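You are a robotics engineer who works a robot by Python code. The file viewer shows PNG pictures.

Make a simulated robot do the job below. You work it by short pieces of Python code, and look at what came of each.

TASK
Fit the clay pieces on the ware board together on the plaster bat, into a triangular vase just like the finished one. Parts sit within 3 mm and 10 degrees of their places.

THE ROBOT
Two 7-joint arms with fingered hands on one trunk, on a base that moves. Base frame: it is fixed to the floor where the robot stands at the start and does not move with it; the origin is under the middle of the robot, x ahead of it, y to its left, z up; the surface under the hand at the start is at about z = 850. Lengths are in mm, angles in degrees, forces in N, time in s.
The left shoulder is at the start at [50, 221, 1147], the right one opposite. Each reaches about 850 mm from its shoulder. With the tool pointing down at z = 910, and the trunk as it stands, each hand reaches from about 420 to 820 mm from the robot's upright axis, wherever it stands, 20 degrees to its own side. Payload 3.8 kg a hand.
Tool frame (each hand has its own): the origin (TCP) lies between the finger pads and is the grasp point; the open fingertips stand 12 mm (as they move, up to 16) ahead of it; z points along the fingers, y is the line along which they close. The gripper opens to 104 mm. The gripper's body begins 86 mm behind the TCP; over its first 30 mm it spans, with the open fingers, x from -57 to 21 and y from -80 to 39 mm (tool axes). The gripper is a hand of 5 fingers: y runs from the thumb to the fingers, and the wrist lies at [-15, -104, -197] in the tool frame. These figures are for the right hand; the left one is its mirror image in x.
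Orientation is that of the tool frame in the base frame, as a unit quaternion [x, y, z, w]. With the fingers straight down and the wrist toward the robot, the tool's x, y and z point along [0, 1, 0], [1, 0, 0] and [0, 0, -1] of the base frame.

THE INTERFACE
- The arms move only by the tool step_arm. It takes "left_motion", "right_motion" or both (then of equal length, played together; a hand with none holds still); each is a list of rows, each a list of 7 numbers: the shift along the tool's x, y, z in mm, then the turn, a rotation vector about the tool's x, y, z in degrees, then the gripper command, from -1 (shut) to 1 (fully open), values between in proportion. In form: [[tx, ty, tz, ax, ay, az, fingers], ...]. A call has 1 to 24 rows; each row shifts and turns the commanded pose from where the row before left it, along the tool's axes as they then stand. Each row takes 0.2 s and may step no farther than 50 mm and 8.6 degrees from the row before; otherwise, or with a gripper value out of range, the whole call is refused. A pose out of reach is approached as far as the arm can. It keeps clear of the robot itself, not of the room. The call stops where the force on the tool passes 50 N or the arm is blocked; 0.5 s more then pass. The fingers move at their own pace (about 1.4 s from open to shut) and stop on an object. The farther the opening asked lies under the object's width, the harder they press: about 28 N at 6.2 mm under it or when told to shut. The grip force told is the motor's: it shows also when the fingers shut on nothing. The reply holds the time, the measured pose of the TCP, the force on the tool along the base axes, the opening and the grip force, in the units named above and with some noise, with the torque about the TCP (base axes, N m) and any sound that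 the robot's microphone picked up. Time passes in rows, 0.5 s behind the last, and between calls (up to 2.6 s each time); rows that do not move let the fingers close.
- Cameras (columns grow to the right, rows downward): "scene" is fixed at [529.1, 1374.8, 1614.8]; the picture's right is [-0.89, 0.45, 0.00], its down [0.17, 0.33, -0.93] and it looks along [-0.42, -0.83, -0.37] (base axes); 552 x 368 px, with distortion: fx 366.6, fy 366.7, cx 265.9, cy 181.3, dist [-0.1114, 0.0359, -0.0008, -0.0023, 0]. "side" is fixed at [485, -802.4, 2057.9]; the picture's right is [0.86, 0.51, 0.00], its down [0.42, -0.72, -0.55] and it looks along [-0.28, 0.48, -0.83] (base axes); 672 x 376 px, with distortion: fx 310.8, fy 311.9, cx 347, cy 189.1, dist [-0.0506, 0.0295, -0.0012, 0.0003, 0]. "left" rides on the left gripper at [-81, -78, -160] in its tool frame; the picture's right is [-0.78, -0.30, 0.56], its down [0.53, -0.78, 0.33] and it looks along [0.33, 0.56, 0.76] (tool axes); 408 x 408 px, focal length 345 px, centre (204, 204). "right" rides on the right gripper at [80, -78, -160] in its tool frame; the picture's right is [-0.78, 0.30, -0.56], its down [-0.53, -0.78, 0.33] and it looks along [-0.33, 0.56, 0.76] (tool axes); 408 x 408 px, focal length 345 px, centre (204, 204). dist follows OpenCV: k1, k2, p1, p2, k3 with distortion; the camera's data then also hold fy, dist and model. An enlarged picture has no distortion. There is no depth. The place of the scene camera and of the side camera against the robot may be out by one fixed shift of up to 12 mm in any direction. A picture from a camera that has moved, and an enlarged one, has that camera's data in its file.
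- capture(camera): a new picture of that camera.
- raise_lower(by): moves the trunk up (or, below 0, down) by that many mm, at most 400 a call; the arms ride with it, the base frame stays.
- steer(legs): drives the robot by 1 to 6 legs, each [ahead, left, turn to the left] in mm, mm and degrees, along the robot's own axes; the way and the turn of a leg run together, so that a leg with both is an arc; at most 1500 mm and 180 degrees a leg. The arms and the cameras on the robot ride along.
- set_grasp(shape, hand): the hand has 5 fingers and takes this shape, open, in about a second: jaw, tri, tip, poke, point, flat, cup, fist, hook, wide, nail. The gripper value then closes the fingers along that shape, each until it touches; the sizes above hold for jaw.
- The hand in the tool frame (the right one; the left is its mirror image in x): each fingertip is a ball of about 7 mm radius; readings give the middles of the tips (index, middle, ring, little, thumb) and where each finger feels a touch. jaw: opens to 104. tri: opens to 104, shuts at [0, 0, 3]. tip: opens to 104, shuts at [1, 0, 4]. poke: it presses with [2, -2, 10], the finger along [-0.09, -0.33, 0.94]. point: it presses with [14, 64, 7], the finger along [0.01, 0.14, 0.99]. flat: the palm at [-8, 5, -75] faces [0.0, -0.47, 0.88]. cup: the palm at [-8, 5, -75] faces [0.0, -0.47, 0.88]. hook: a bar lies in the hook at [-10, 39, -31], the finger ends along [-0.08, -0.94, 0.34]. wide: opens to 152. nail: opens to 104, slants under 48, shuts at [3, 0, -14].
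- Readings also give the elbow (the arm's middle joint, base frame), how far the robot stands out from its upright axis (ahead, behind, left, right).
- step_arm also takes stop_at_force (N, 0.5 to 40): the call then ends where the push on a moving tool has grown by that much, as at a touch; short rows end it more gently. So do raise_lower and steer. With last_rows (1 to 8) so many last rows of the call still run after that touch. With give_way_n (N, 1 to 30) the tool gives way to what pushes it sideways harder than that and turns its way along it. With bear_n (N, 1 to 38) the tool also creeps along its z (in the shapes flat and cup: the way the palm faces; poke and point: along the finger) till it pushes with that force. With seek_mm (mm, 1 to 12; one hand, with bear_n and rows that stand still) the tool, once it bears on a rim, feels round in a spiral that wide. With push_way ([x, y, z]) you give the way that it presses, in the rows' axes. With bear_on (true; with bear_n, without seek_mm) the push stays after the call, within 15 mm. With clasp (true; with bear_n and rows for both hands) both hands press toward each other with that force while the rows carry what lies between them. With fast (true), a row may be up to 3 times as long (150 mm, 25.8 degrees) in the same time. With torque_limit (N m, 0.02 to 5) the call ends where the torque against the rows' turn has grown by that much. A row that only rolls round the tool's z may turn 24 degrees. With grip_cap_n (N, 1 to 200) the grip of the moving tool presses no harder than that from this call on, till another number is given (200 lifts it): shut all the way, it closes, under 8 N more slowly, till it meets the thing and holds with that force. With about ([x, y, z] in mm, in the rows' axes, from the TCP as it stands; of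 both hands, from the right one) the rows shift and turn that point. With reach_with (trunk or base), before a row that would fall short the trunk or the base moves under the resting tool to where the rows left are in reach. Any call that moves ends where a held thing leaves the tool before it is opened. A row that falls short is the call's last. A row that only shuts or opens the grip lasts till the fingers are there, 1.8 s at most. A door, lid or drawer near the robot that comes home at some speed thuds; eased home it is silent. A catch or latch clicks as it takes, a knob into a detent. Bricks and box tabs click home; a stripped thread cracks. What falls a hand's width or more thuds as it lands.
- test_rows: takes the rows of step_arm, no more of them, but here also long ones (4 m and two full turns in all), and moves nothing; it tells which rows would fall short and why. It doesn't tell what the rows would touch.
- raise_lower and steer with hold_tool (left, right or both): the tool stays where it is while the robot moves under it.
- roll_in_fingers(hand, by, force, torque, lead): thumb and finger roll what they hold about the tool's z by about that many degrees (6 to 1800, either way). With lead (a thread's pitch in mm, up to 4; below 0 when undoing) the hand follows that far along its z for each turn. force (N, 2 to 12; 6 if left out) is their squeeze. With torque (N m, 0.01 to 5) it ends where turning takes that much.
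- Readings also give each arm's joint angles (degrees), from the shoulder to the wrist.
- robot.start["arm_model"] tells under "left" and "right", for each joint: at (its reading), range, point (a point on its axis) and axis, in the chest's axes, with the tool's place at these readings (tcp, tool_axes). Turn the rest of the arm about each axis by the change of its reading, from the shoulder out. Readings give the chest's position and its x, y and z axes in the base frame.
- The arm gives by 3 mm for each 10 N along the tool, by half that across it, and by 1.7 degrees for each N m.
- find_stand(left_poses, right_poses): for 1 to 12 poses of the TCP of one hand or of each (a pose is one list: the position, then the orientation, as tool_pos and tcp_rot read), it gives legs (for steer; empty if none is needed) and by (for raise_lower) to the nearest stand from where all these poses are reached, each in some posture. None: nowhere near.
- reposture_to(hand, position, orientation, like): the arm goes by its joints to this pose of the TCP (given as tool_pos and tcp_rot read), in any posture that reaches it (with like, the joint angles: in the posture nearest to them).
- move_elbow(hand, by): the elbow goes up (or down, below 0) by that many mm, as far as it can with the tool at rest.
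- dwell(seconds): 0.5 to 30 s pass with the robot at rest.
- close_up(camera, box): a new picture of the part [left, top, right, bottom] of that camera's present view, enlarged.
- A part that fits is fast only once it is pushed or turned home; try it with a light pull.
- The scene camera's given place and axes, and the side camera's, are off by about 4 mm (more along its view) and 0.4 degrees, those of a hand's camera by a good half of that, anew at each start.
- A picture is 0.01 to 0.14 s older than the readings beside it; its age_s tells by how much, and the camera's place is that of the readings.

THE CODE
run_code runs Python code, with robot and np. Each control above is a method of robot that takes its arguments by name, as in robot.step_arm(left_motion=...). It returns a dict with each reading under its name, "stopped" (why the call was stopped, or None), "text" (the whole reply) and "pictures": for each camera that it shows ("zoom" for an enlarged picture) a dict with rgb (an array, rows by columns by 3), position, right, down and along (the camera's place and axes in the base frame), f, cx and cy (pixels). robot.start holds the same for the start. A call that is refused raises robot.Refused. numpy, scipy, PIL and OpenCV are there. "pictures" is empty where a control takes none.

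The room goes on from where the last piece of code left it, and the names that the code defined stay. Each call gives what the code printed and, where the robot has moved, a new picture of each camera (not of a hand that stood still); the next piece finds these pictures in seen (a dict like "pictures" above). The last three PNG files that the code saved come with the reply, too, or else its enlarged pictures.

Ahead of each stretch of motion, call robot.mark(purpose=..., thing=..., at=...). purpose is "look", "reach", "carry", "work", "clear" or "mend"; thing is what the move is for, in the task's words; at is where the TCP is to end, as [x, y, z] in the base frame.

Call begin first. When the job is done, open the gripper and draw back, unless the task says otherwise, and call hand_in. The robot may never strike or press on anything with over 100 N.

Request:
begin()

```text
The code runs in /workdir/runs/start0.
clock: 0.0
left_tool_pos: [491.4, -75.4, 1181.4]
left_tcp_rot: [0.707, 0.707, 0.0, 0.0]
left_force: [-0.3, 0.3, -0.2]
left_ft_torque: [0.0, 0.0, 0.0]
left_gripper_width: 103.4
left_finger_force: 0.2
left_shape: jaw
left_fingertips: [[-6.0, 58.0, 3.1], [11.3, 58.9, 3.6], [28.3, 59.8, -0.2], [42.4, 57.3, -19.2], [-0.1, -58.9, 2.5]]
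left_joint angles: [103.2, 1.7, -55.6, 85.6, 51.6, -115.2, 64.9]
left_elbow: [339.4, 206.6, 1188.9]
right_tool_pos: [337.9, -493.0, 1158.6]
right_tcp_rot: [0.707, 0.707, 0.001, 0.0]
right_force: [-0.4, 0.2, -0.7]
right_ft_torque: [0.01, 0.0, -0.01]
right_gripper_width: 103.3
right_finger_force: 0.0
right_shape: jaw
right_fingertips: [[5.3, 57.7, 3.1], [-11.5, 58.7, 4.1], [-27.3, 59.1, 0.1], [-42.8, 57.0, -19.5], [-0.5, -59.3, 2.0]]
right_joint angles: [12.5, 69.2, 55.2, 111.7, 80.3, -115.2, 4.7]
right_elbow: [72.3, -501.4, 1066.1]
trunk travel left (down, up): [-225.0, 231.0]
robot x, y, heading: [1.0, -0.1, -0.0]
stands out: [567.0, 317.0, 290.0, 562.0]
chest position: [10.8, 1.0, 1153.9]
chest axes: [[0.99, 0.0, -0.1411], [0.0, 1.0, 0.0001], [0.1411, -0.0001, 0.99]]
at 0 s; pictures: scene, right, left, side
```

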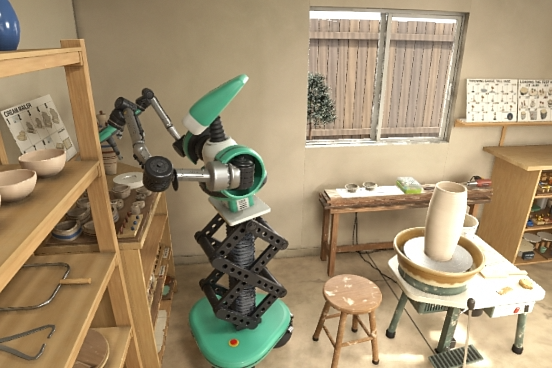

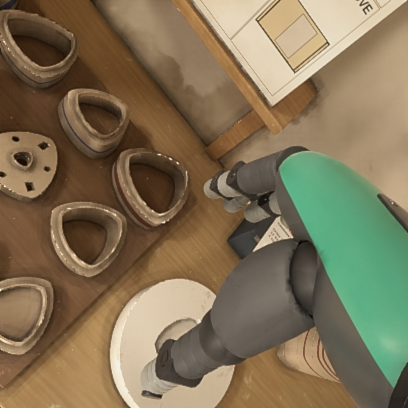

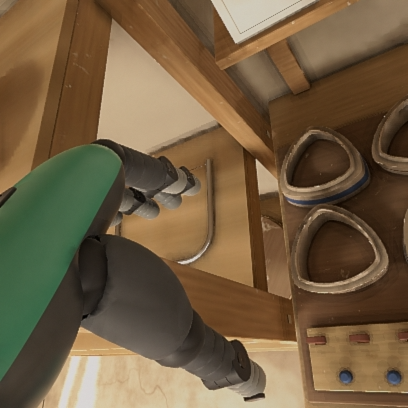

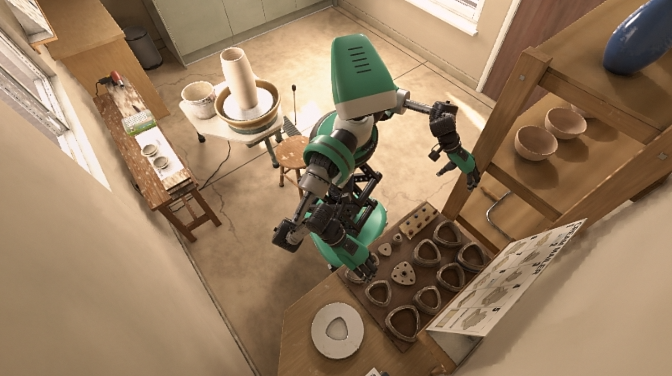

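```python
import json
from PIL import Image
print(robot.start.keys())
for k,v in robot.start['pictures'].items():
    print(k,{a:(b if a!='rgb' else b.shape) for a,b in v.items()})
print(robot.start['arm_model'])
r=robot.close_up(camera='side',box=[290,190,500,376])
z=r['pictures']['zoom']; print({a:(b if a!='rgb' else b.shape) for a,b in z.items()})
Image.fromarray(z['rgb']).save('z1.png')
r=robot.close_up(camera='scene',box=[40,120,190,260])
Image.fromarray(r['pictures']['zoom']['rgb']).save('z2.png')
```

```text
dict_keys(['stopped', 'text', 'clock', 'left_tool_pos', 'left_tcp_rot', 'left_force', 'left_ft_torque', 'left_gripper_width', 'left_finger_force', 'left_shape', 'left_fingertips', 'left_joint angles', 'left_elbow', 'right_tool_pos', 'right_tcp_rot', 'right_force', 'right_ft_torque', 'right_gripper_width', 'right_finger_force', 'right_shape', 'right_fingertips', 'right_joint angles', 'right_elbow', 'trunk travel left (down, up)', 'robot x, y, heading', 'stands out', 'chest position', 'chest axes', 'pictures', 'arm_model'])
scene {'position': array([ 529.1, 1374.8, 1614.8]), 'right': array([-0.8932,  0.4496,  0.    ]), 'down': array([ 0.1664,  0.3306, -0.929 ]), 'along': array([-0.4176, -0.8298, -0.3701]), 'f': 366.6, 'cx': 265.9, 'cy': 181.3, 'fy': 366.7, 'dist': array([-0.1114,  0.0359, -0.0008, -0.0023,  0.    ]), 'model': 'radial', 'age_s': 0.103, 'rgb': (368, 552, 3)}
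right {'position': array([ 258.8, -412.2, 1317.1]), 'right': array([ 0.2971, -0.7759,  0.5565]), 'down': array([-0.7771, -0.5351, -0.3314]), 'along': array([ 0.5549, -0.334 , -0.762 ]), 'f': 344.7, 'cx': 204.0, 'cy': 204.0, 'age_s': 0.096, 'rgb': (408, 408, 3)}
left {'position': array([ 413.9, -156.3, 1340.8]), 'right': array([-0.2953, -0.7767, -0.5563]), 'down': array([-0.7774,  0.5339, -0.3327]), 'along': array([ 0.5554,  0.3342, -0.7614]), 'f': 344.7, 'cx': 204.0, 'cy': 204.0, 'age_s': 0.109, 'rgb': (408, 408, 3)}
side {'position': array([ 485. , -802.4, 2057.9]), 'right': array([0.8609, 0.5088, 0.    ]), 'down': array([ 0.424 , -0.7174, -0.5528]), 'along': array([-0.2813,  0.4759, -0.8333]), 'f': 310.8, 'cx': 347.0, 'cy': 189.1, 'fy': 311.9, 'dist': array([-0.0506,  0.0295, -0.0012,  0.0003,  0.    ]), 'model': 'radial', 'age_s': 0.123, 'rgb': (376, 672, 3)}
{'left': {'at': [103.21, 1.74, -55.57, 85.58, 51.6, -115.17, 64.9], 'range': [[-66.0, 170.0], [-23.0, 147.0], [-147.0, 147.0], [2.0, 144.0], [-164.0, 164.0], [-115.0, 115.0], [-172.0, 172.0]], 'point': [[39.7, 152.2, 0.2], [39.7, 221.3, 0.2], [125.0, 223.9, 20.2], [320.8, 205.8, 83.4], [346.6, 122.5, 148.9], [340.0, -60.2, 276.6], [378.9, -60.2, 237.7]], 'axis': [[0.0, -1.0, 0.0001], [-0.2287, 0.0001, 0.9735], [-0.9731, -0.0304, -0.2285], [0.2053, -0.5653, -0.7989], [0.0296, 0.8195, -0.5723], [-0.6391, -0.4247, -0.6413], [-0.7082, -0.0003, 0.706]], 'slides': [False, False, False, False, False, False, False], 'tcp': [471.2, -75.2, 96.0], 'tool_axes': [[-0.0007, 1.0, -0.0002], [0.9901, 0.0007, 0.1407], [0.1407, -0.0001, -0.9901]]}, 'right': {'at': [12.49, 69.24, 55.18, 111.68, 80.32, -115.17, 4.75], 'range': [[-66.0, 170.0], [-23.0, 147.0], [-147.0, 147.0], [2.0, 144.0], [-164.0, 164.0], [-115.0, 115.0], [-172.0, 172.0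]], 'point': [[39.7, -151.9, 0.3], [39.7, -220.9, 0.3], [46.4, -302.9, -30.1], [73.7, -502.6, -74.9], [115.3, -523.6, 23.6], [190.0, -506.9, 233.1], [229.0, -506.9, 194.3]], 'axis': [[0.0, -1.0, 0.0001], [-0.9763, 0.0, -0.2164], [0.0767, -0.9351, -0.346], [-0.9171, -0.2024, 0.3436], [0.3353, 0.075, 0.9391], [0.0585, -0.9966, 0.0587], [0.7084, 0.0, -0.7058]], 'slides': [False, False, False, False, False, False, False], 'tcp': [321.3, -491.9, 52.5], 'tool_axes': [[-0.0001, 1.0, 0.0], [0.99, 0.0001, 0.141], [0.141, 0.0, -0.99]]}}
{'position': array([ 485. , -802.4, 2057.9]), 'right': array([0.8609, 0.5088, 0.    ]), 'down': array([ 0.424 , -0.7174, -0.5528]), 'along': array([-0.2813,  0.4759, -0.8333]), 'f': 618.9, 'cx': 238.1, 'cy': -1.9, 'age_s': 0.123, 'rgb': (378, 672, 3)}
at 0 s; pictures: z1.png, z2.png
```

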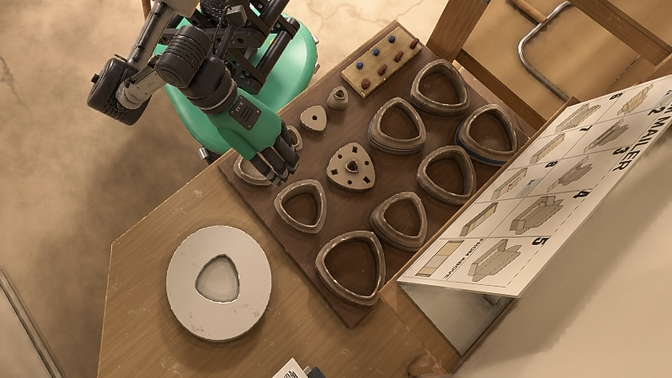

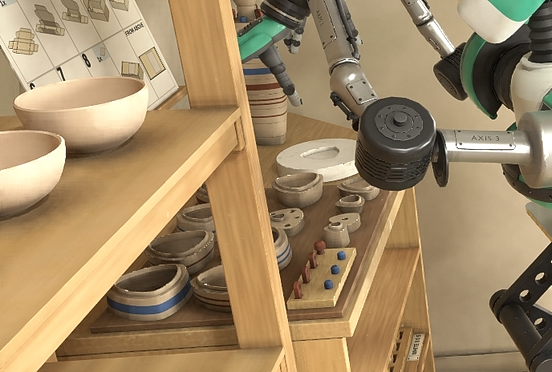

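```python
def cu(cam,box,name,scale=None):
    r=robot.close_up(camera=cam,box=box)
    z=r['pictures']['zoom']
    im=Image.fromarray(z['rgb'])
    if scale: im=im.resize((int(im.width*scale),int(im.height*scale)),Image.LANCZOS)
    im.save(name)
    return z
z1=cu('scene',[90,120,140,185],'z1.png',2)
z2=cu('side',[370,195,482,300],'z2.png',2)
z3=cu('side',[340,255,452,350],'z3.png',2)
for z in (z1,z2,z3): print(z['rgb'].shape,z['f'],z['cx'],z['cy'])
```

```text
(372, 552, 3) 2049.9 1135.3 350.7
(378, 672, 3) 1104.4 52.0 -21.1
(378, 672, 3) 1205.6 142.9 -255.5
at 0 s; pictures: z1.png, z2.png, z3.png
```

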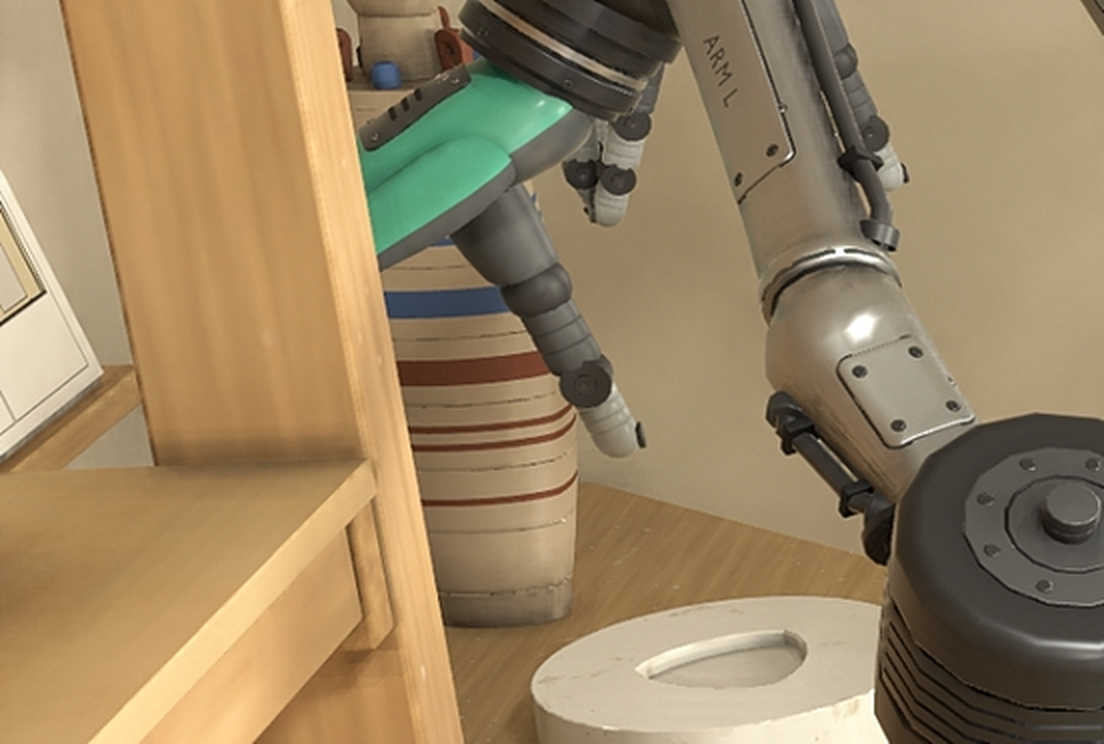

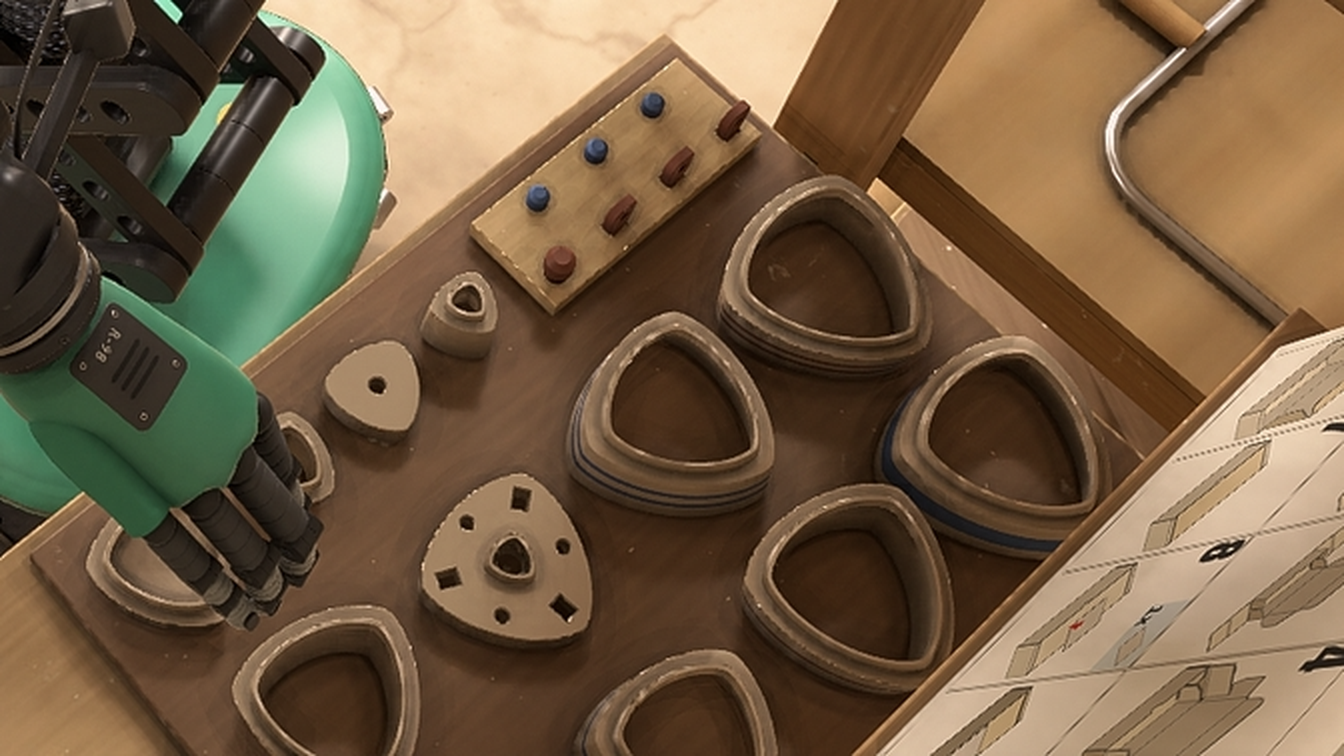

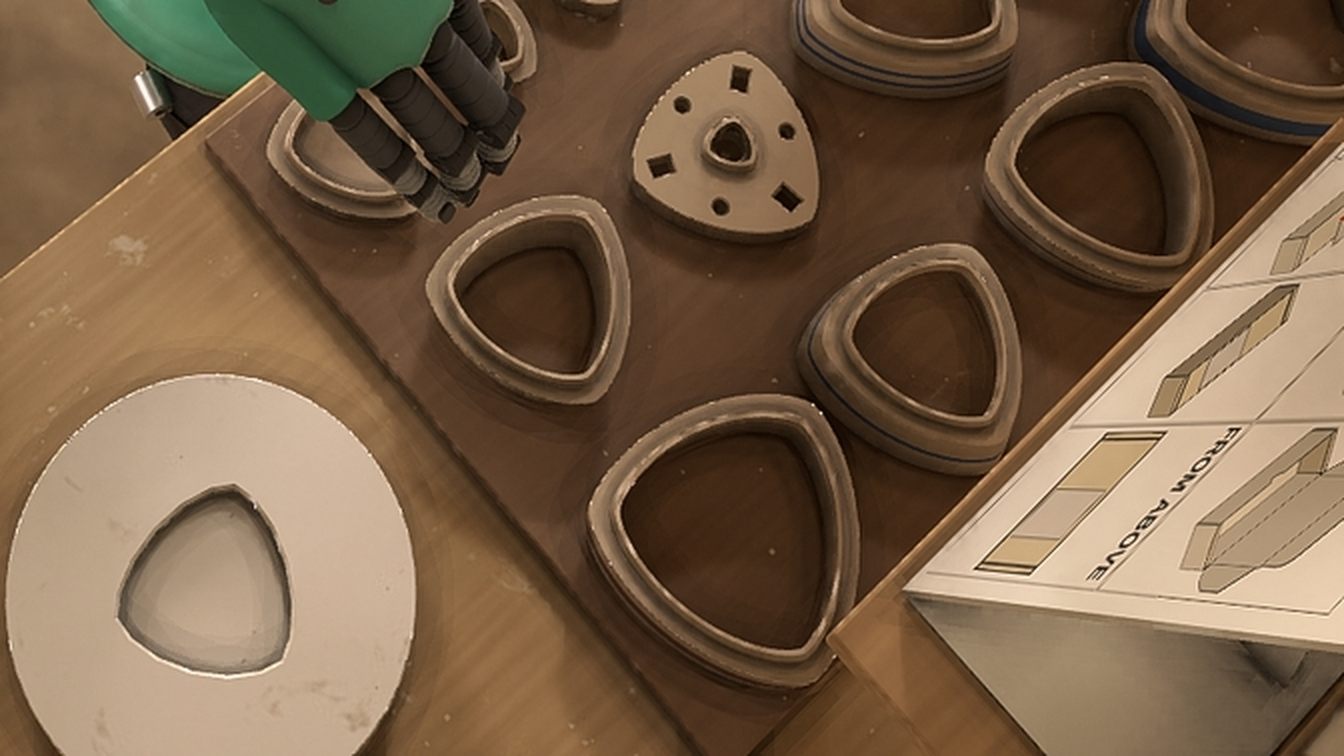

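```python
z1=cu('right',[0,0,204,204],'z1.png',2.5)
z2=cu('right',[0,180,228,408],'z2.png',2.5)
z3=cu('right',[204,204,408,408],'z3.png',2.5)
for z in (z1,z2,z3): print(z['rgb'].shape,z['f'],z['cx'],z['cy'])
```

```text
(408, 408, 3) 689.5 408.0 408.0
(408, 408, 3) 616.9 365.1 42.9
(408, 408, 3) 689.5 0.0 0.0
at 0 s; pictures: z1.png, z2.png, z3.png
```

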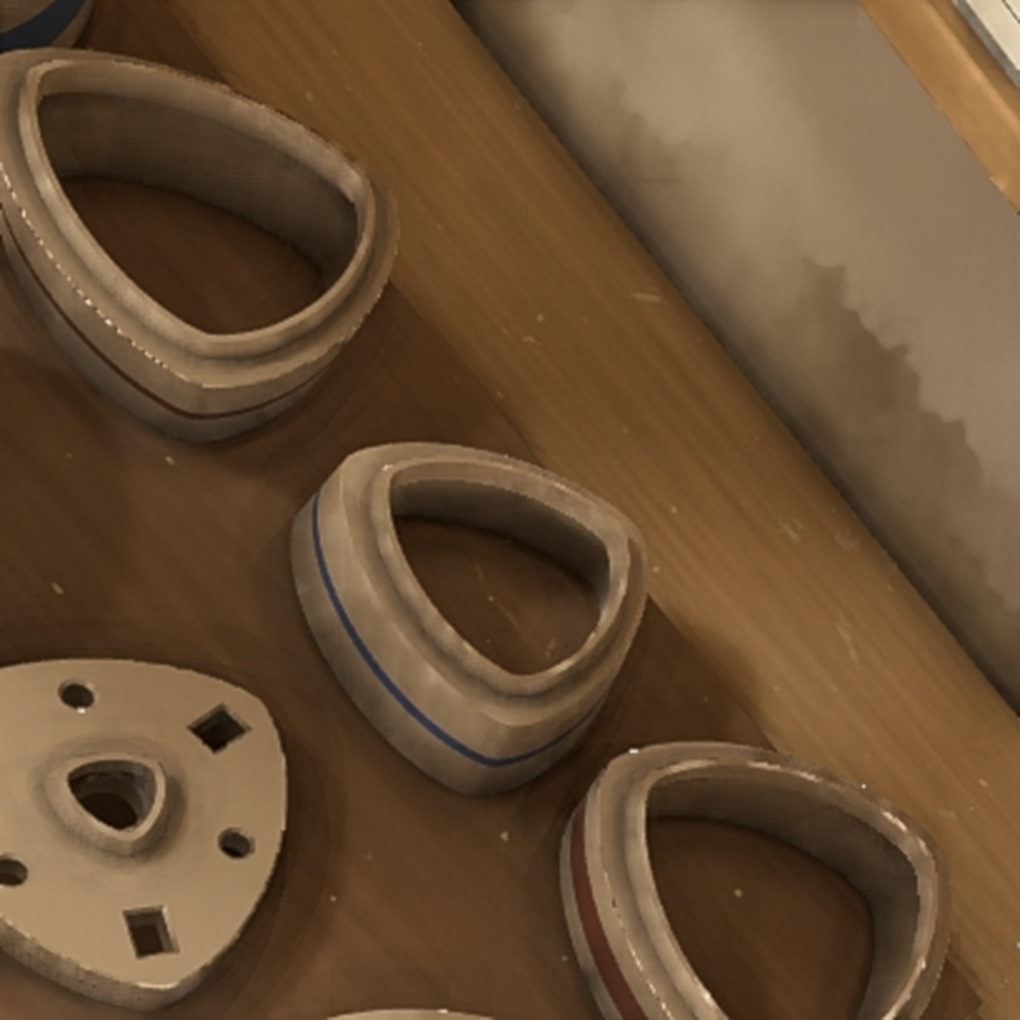

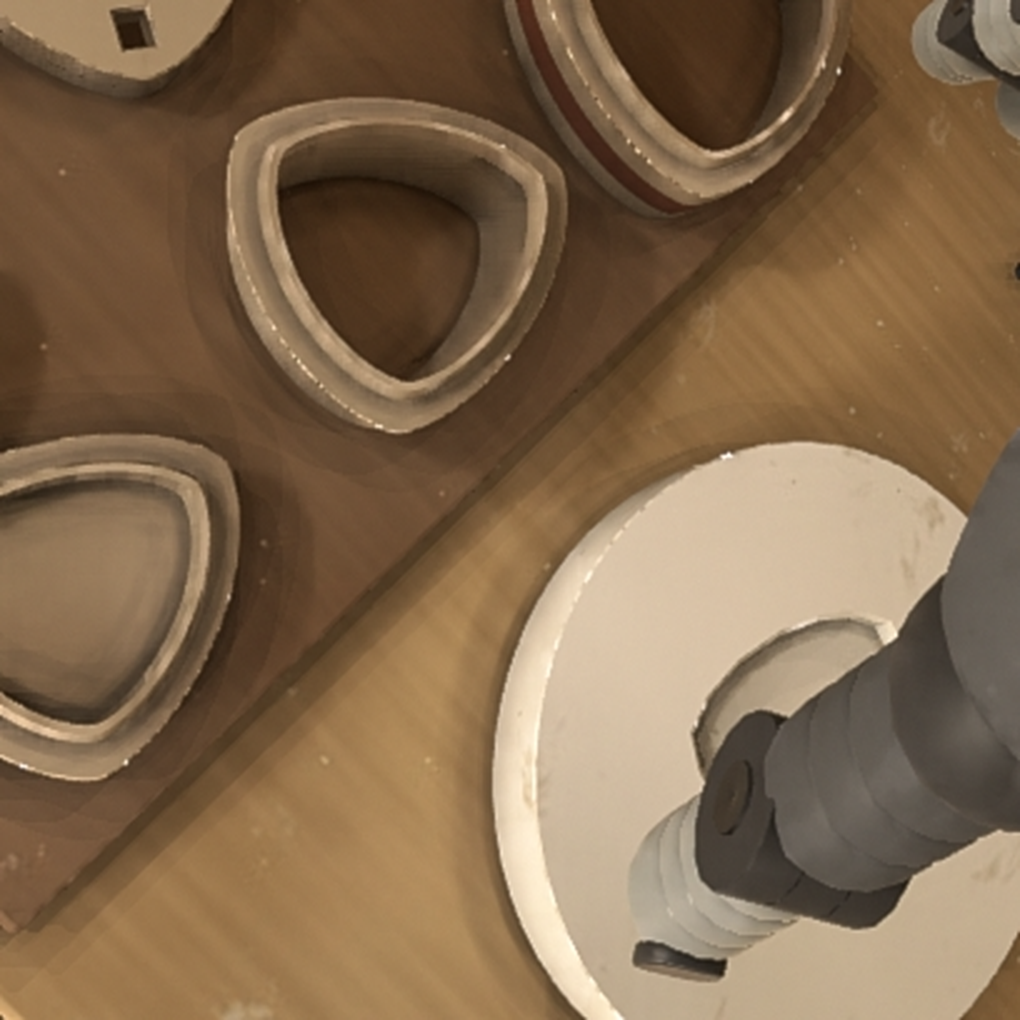

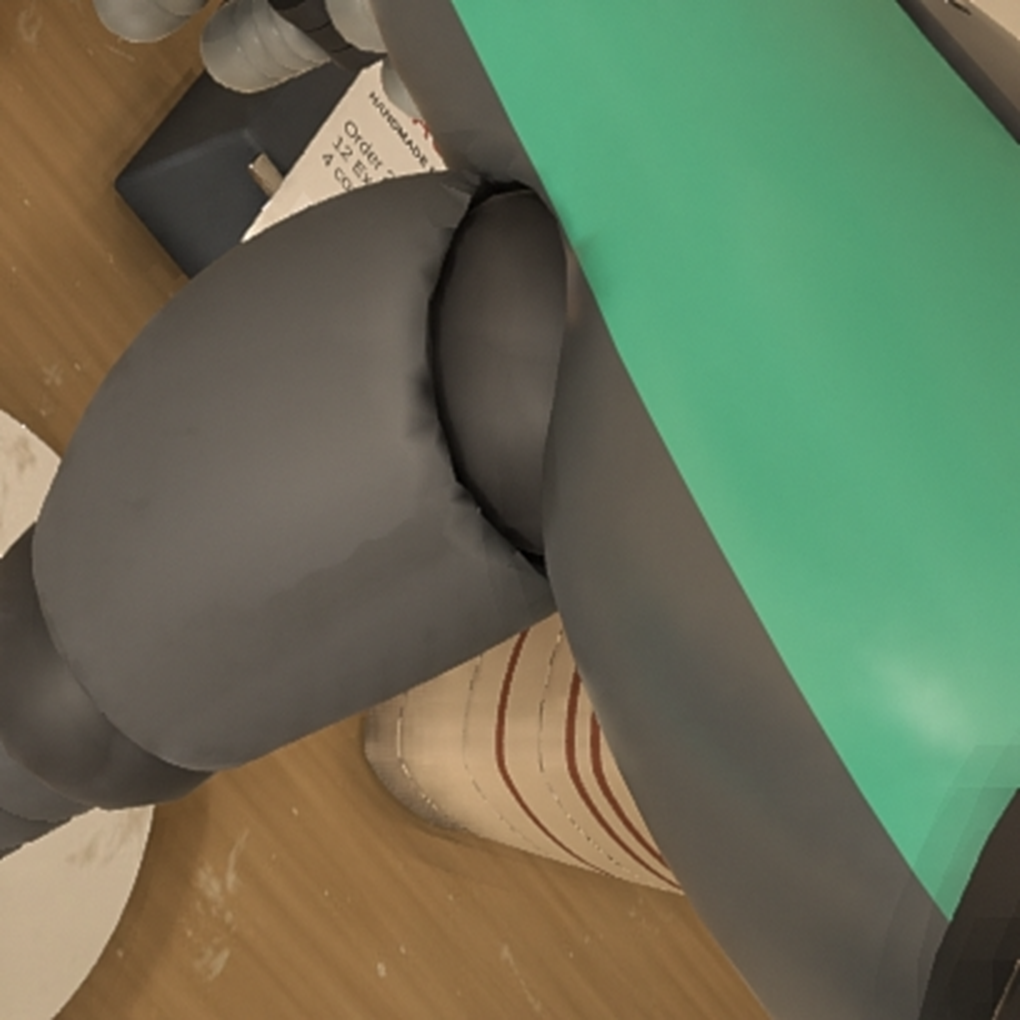

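```python
z1=cu('left',[204,100,408,304],'z1.png',2.5)
z2=cu('left',[270,270,408,408],'z2.png',2.5)
z3=cu('scene',[80,85,140,145],'z3.png',2)
for z in (z1,z2,z3): print(z['rgb'].shape,z['f'],z['cx'],z['cy'])
```

```text
(408, 408, 3) 689.5 0.0 208.0
(408, 408, 3) 1019.2 -195.1 -195.1
(372, 552, 3) 2178.6 1224.0 590.1
at 0 s; pictures: z1.png, z2.png, z3.png
```

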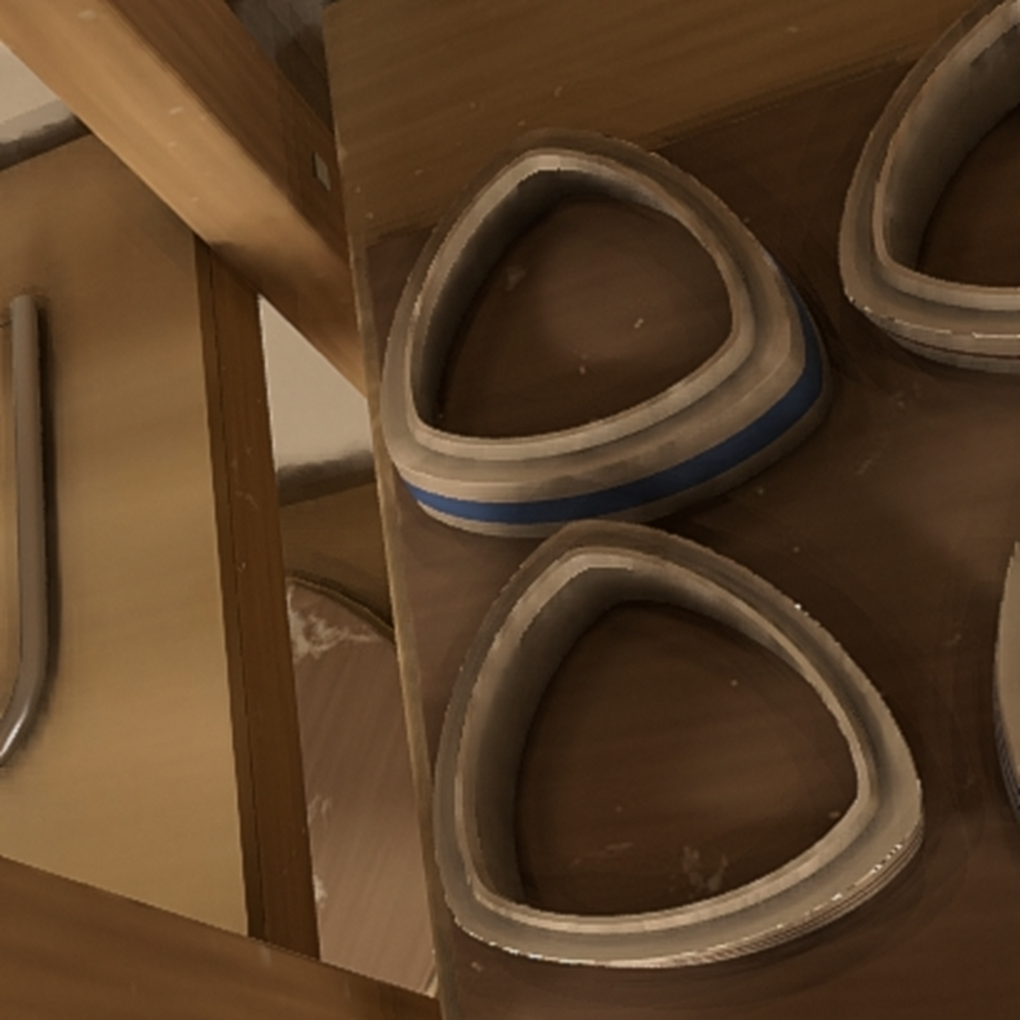

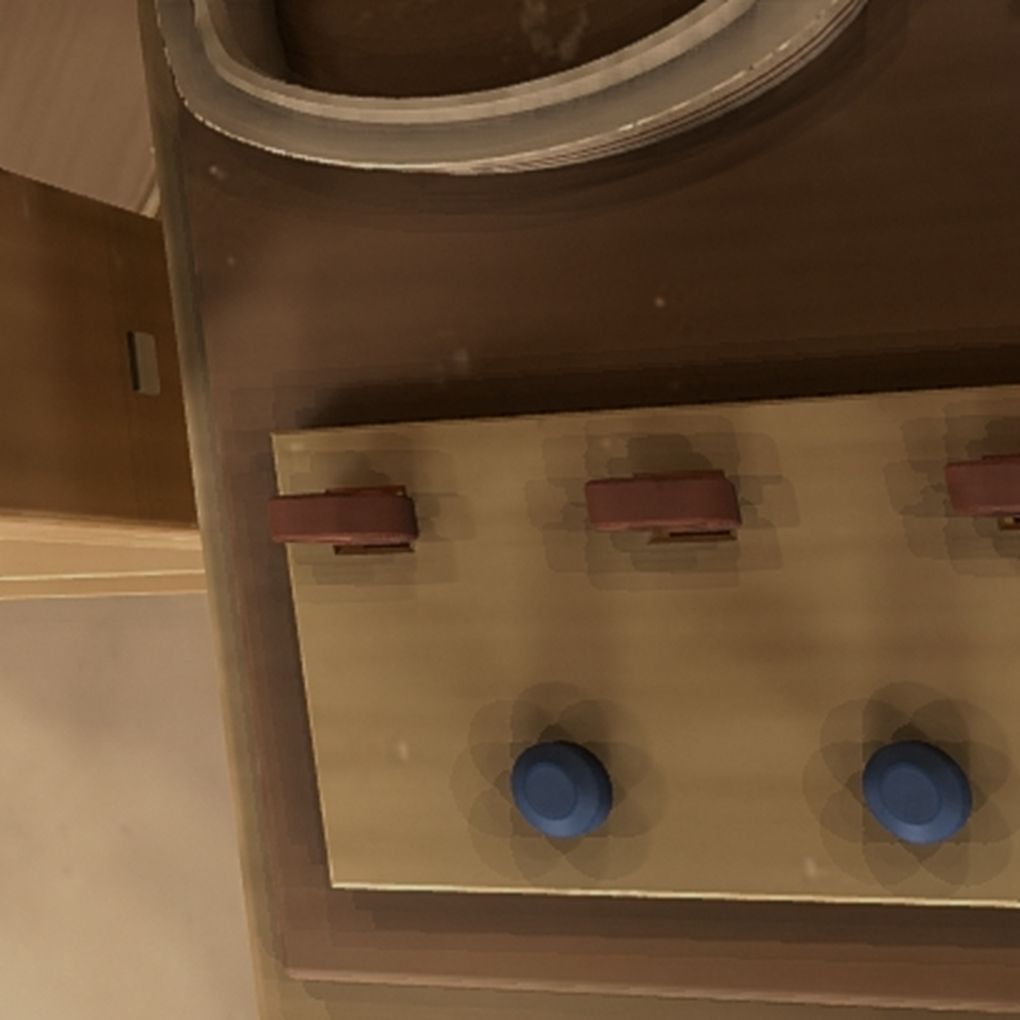

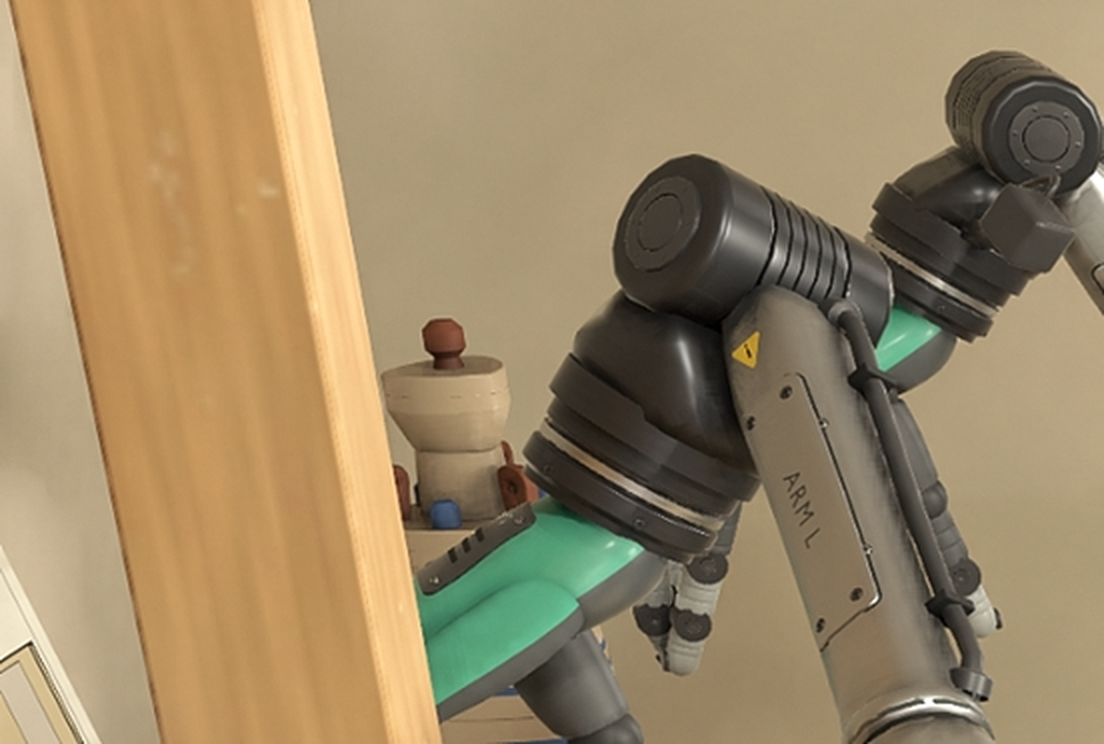

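```python
import cv2
from scipy.spatial.transform import Rotation as Rot
from scipy.optimize import least_squares
from PIL import ImageDraw
def camR(c):
    R=np.array([c['right'],c['down'],c['along']],float)
    U,S,Vt=np.linalg.svd(R); return U@Vt
def proj(c,P):
    P=np.asarray(P,float); q=(P-c['position'])@camR(c).T
    x=q[...,0]/q[...,2]; y=q[...,1]/q[...,2]
    if 'dist' in c and c['dist'] is not None:
        k1,k2,p1,p2,k3=c['dist']; r2=x*x+y*y; s=1+k1*r2+k2*r2*r2+k3*r2**3
        x,y=x*s+2*p1*x*y+p2*(r2+2*x*x), y*s+p1*(r2+2*y*y)+2*p2*x*y
    return np.stack([c['f']*x+c['cx'],c.get('fy',c['f'])*y+c['cy']],-1)
def ray(c,uv):
    uv=np.asarray(uv,float)
    x=(uv[...,0]-c['cx'])/c['f']; y=(uv[...,1]-c['cy'])/c.get('fy',c['f'])
    if 'dist' in c and c['dist'] is not None:
        k1,k2,p1,p2,k3=c['dist']; x0,y0=x.copy(),y.copy()
        for _ in range(20):
            r2=x*x+y*y; s=1+k1*r2+k2*r2*r2+k3*r2**3
            x=(x0-2*p1*x*y-p2*(r2+2*x*x))/s; y=(y0-p1*(r2+2*y*y)-2*p2*x*y)/s
    d=np.stack([x,y,np.ones_like(x)],-1)@camR(c)
    return d/np.linalg.norm(d,axis=-1,keepdims=True)
def back(c,uv,z):
    d=ray(c,uv); t=(z-c['position'][2])/d[...,2]
    return c['position']+d*t[...,None]
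def tri(obs):
    A=np.zeros((3,3));b=np.zeros(3)
    for c,uv in obs:
        d=ray(c,uv); M=np.eye(3)-np.outer(d,d); A+=M; b+=M@c['position']
    P=np.linalg.solve(A,b)
    return P,[float(np.linalg.norm(np.cross(P-c['position'],ray(c,uv)))) for c,uv in obs]
def ortho(c,z,x0,x1,y0,y1,s):
    # picture: up = +x, left = +y
    xs=x1-(np.arange(int((x1-x0)*s))+0.5)/s; ys=y1-(np.arange(int((y1-y0)*s))+0.5)/s
    X,Y=np.meshgrid(xs,ys,indexing='ij')
    uv=proj(c,np.stack([X,Y,np.full_like(X,z)],-1)).astype(np.float32)-0.5
    return cv2.remap(c['rgb'],uv[...,0],uv[...,1],cv2.INTER_CUBIC)
def grid(im,x0,x1,y0,y1,s,step=50):
    im=Image.fromarray(im); d=ImageDraw.Draw(im)
    for x in range(int(np.ceil(x0/step))*step,int(x1)+1,step):
        d.line([(0,(x1-x)*s),(12,(x1-x)*s)],fill=(0,255,255)); d.text((14,(x1-x)*s-5),str(x),fill=(0,255,255))
        for y in range(int(np.ceil(y0/step))*step,int(y1)+1,step):
            u,v=(y1-y)*s,(x1-x)*s
            d.line([(u-3,v),(u+3,v)],fill=(0,255,255)); d.line([(u,v-3),(u,v+3)],fill=(0,255,255))
    for y in range(int(np.ceil(y0/step))*step,int(y1)+1,step):
        d.text(((y1-y)*s-10,2),str(y),fill=(0,255,255))
    return im
S0={k:robot.capture(camera=k)['pictures'][k] for k in ('scene','side','left','right')}
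zs=robot.close_up(camera='side',box=[290,190,500,376])['pictures']['zoom']
grid(ortho(zs,865,150,750,-800,0,1.6),150,750,-800,0,1.6).save('z1.png')
grid(ortho(S0['right'],865,150,750,-800,0,1.6),150,750,-800,0,1.6).save('z2.png')
grid(ortho(S0['left'],865,150,750,-800,0,1.6),150,750,-800,0,1.6).save('z3.png')
```

```text
at 0 s; pictures: z1.png, z2.png, z3.png
```

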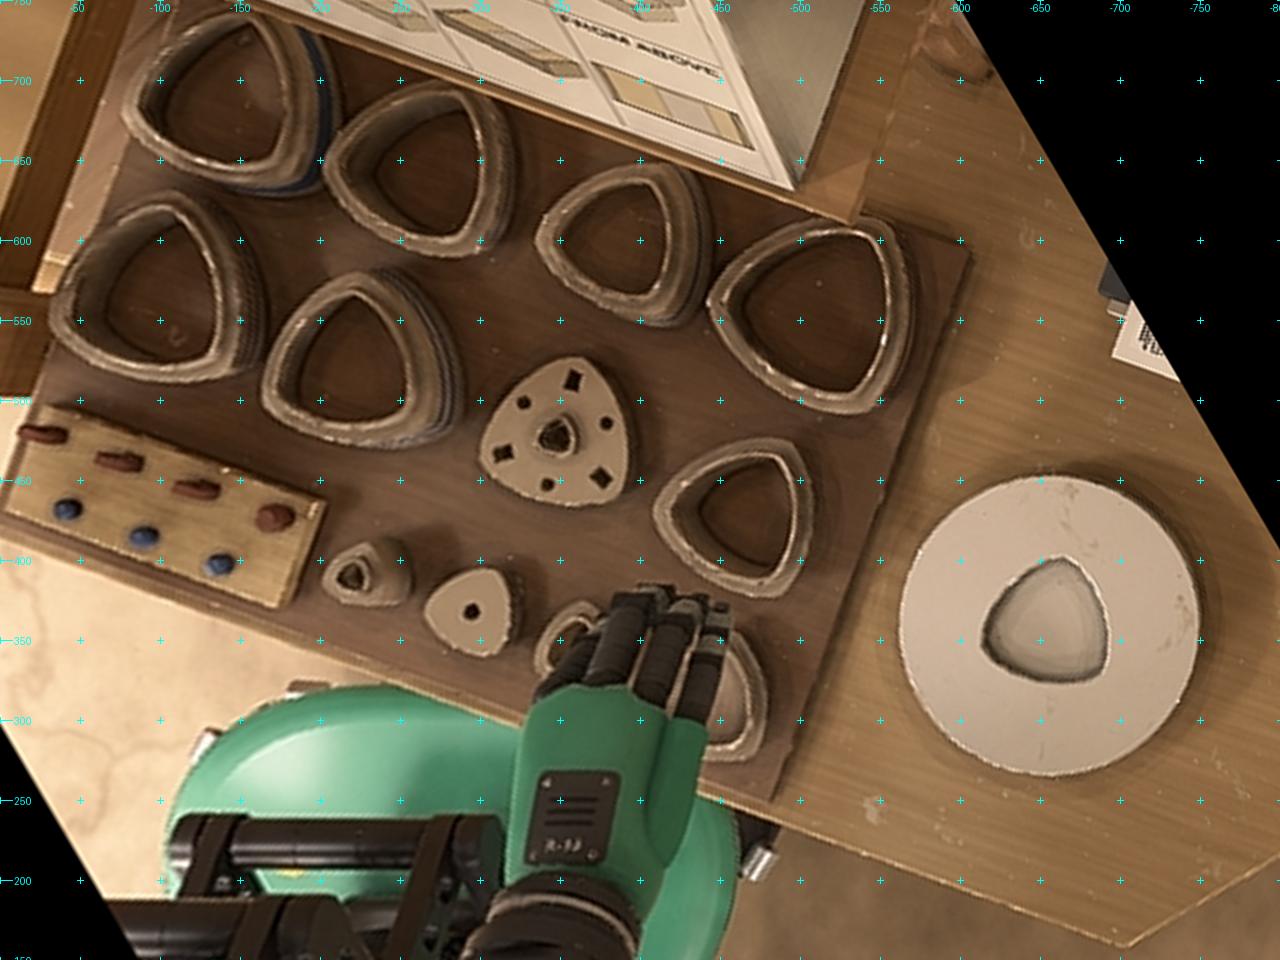

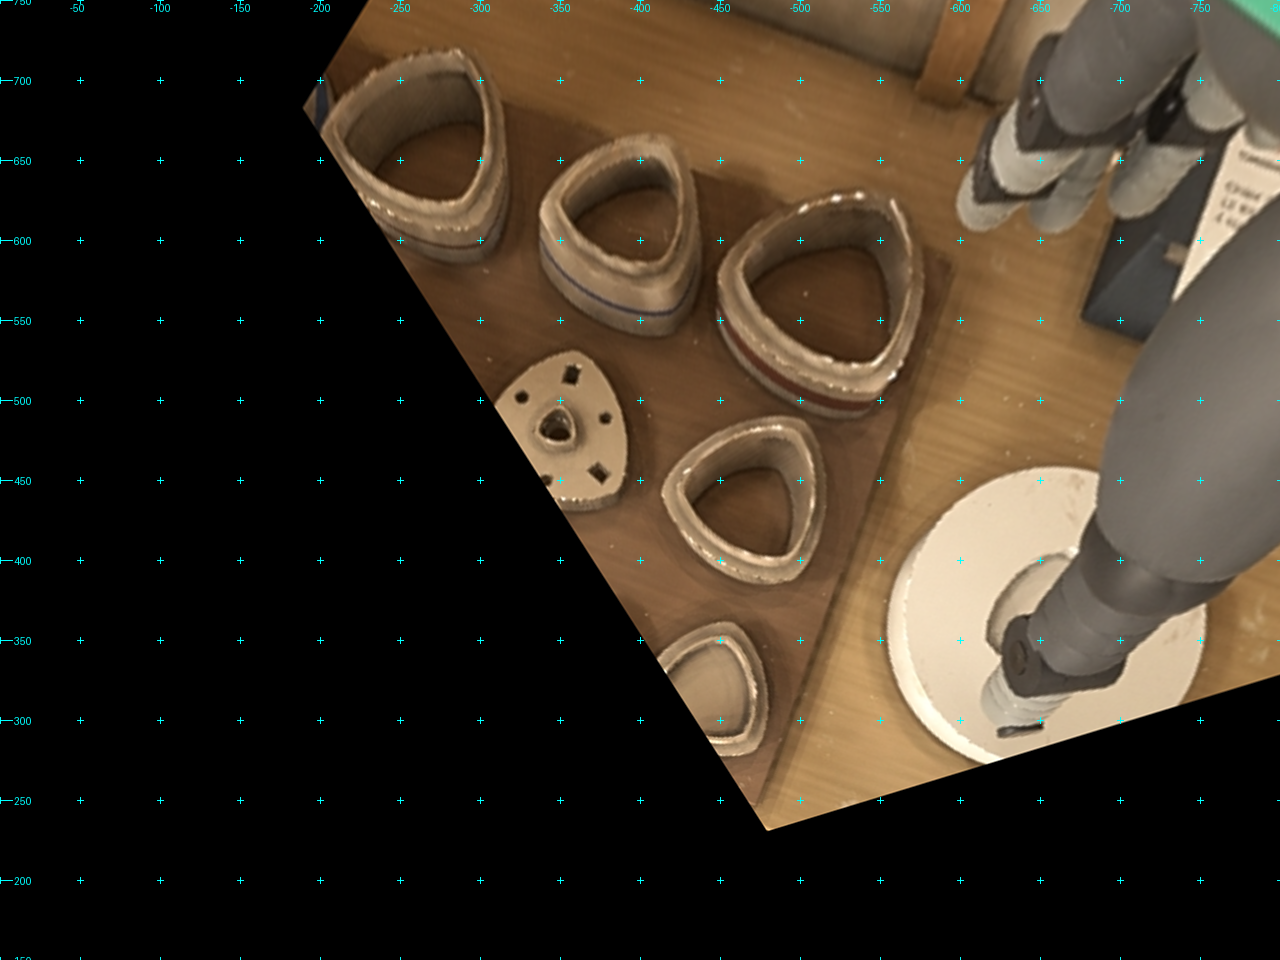

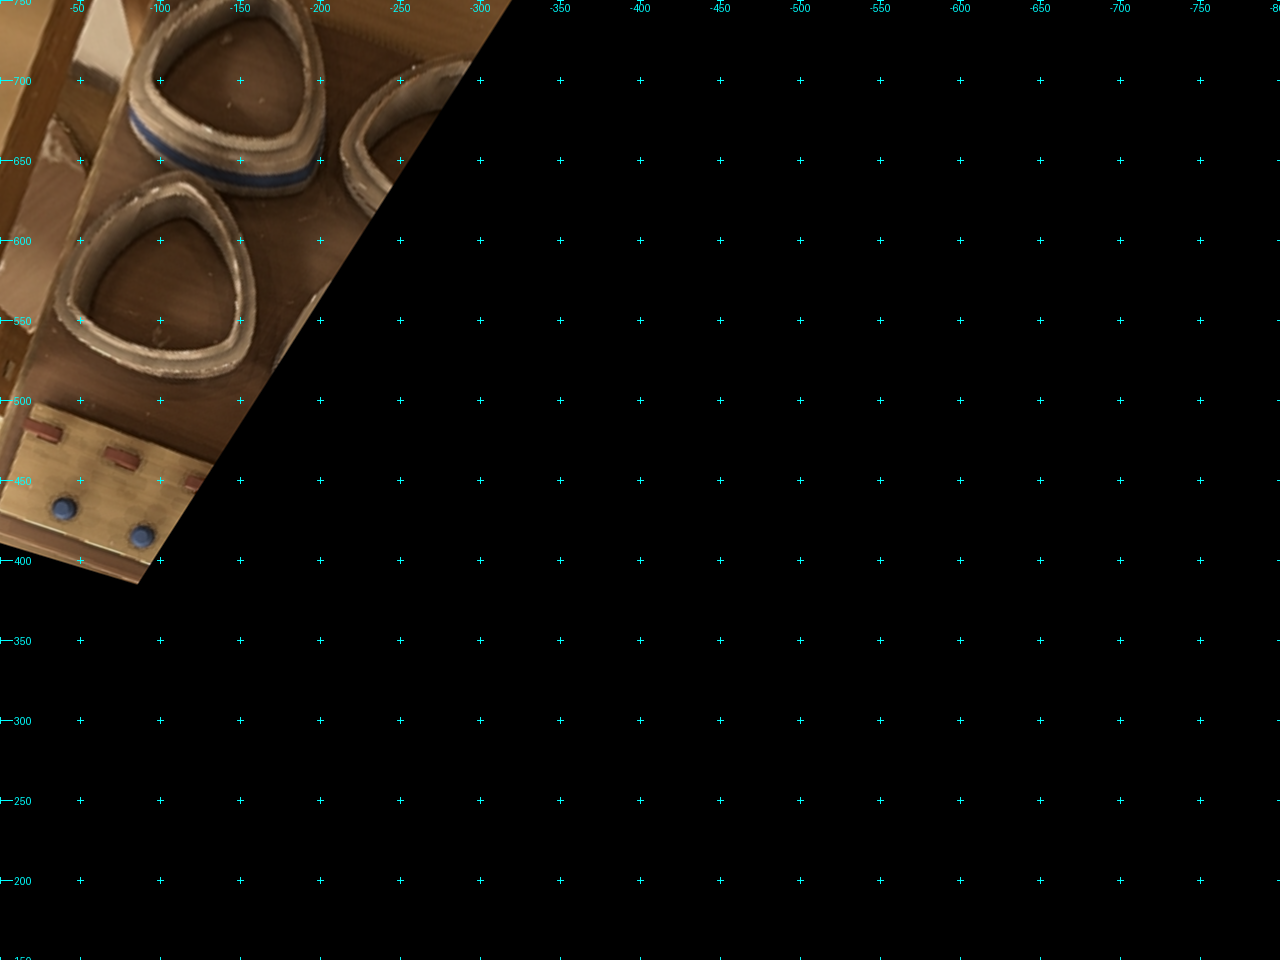

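```python
import time, os
print(os.cpu_count())
for k in ('left','right','side'):
    im=Image.fromarray(S0[k]['rgb']); s=2.5 if k!='side' else 2
    im.resize((int(im.width*s),int(im.height*s)),Image.LANCZOS).save(f'f_{k}.png')
```

```text
2
at 0 s; pictures: f_left.png, f_right.png, f_side.png
```

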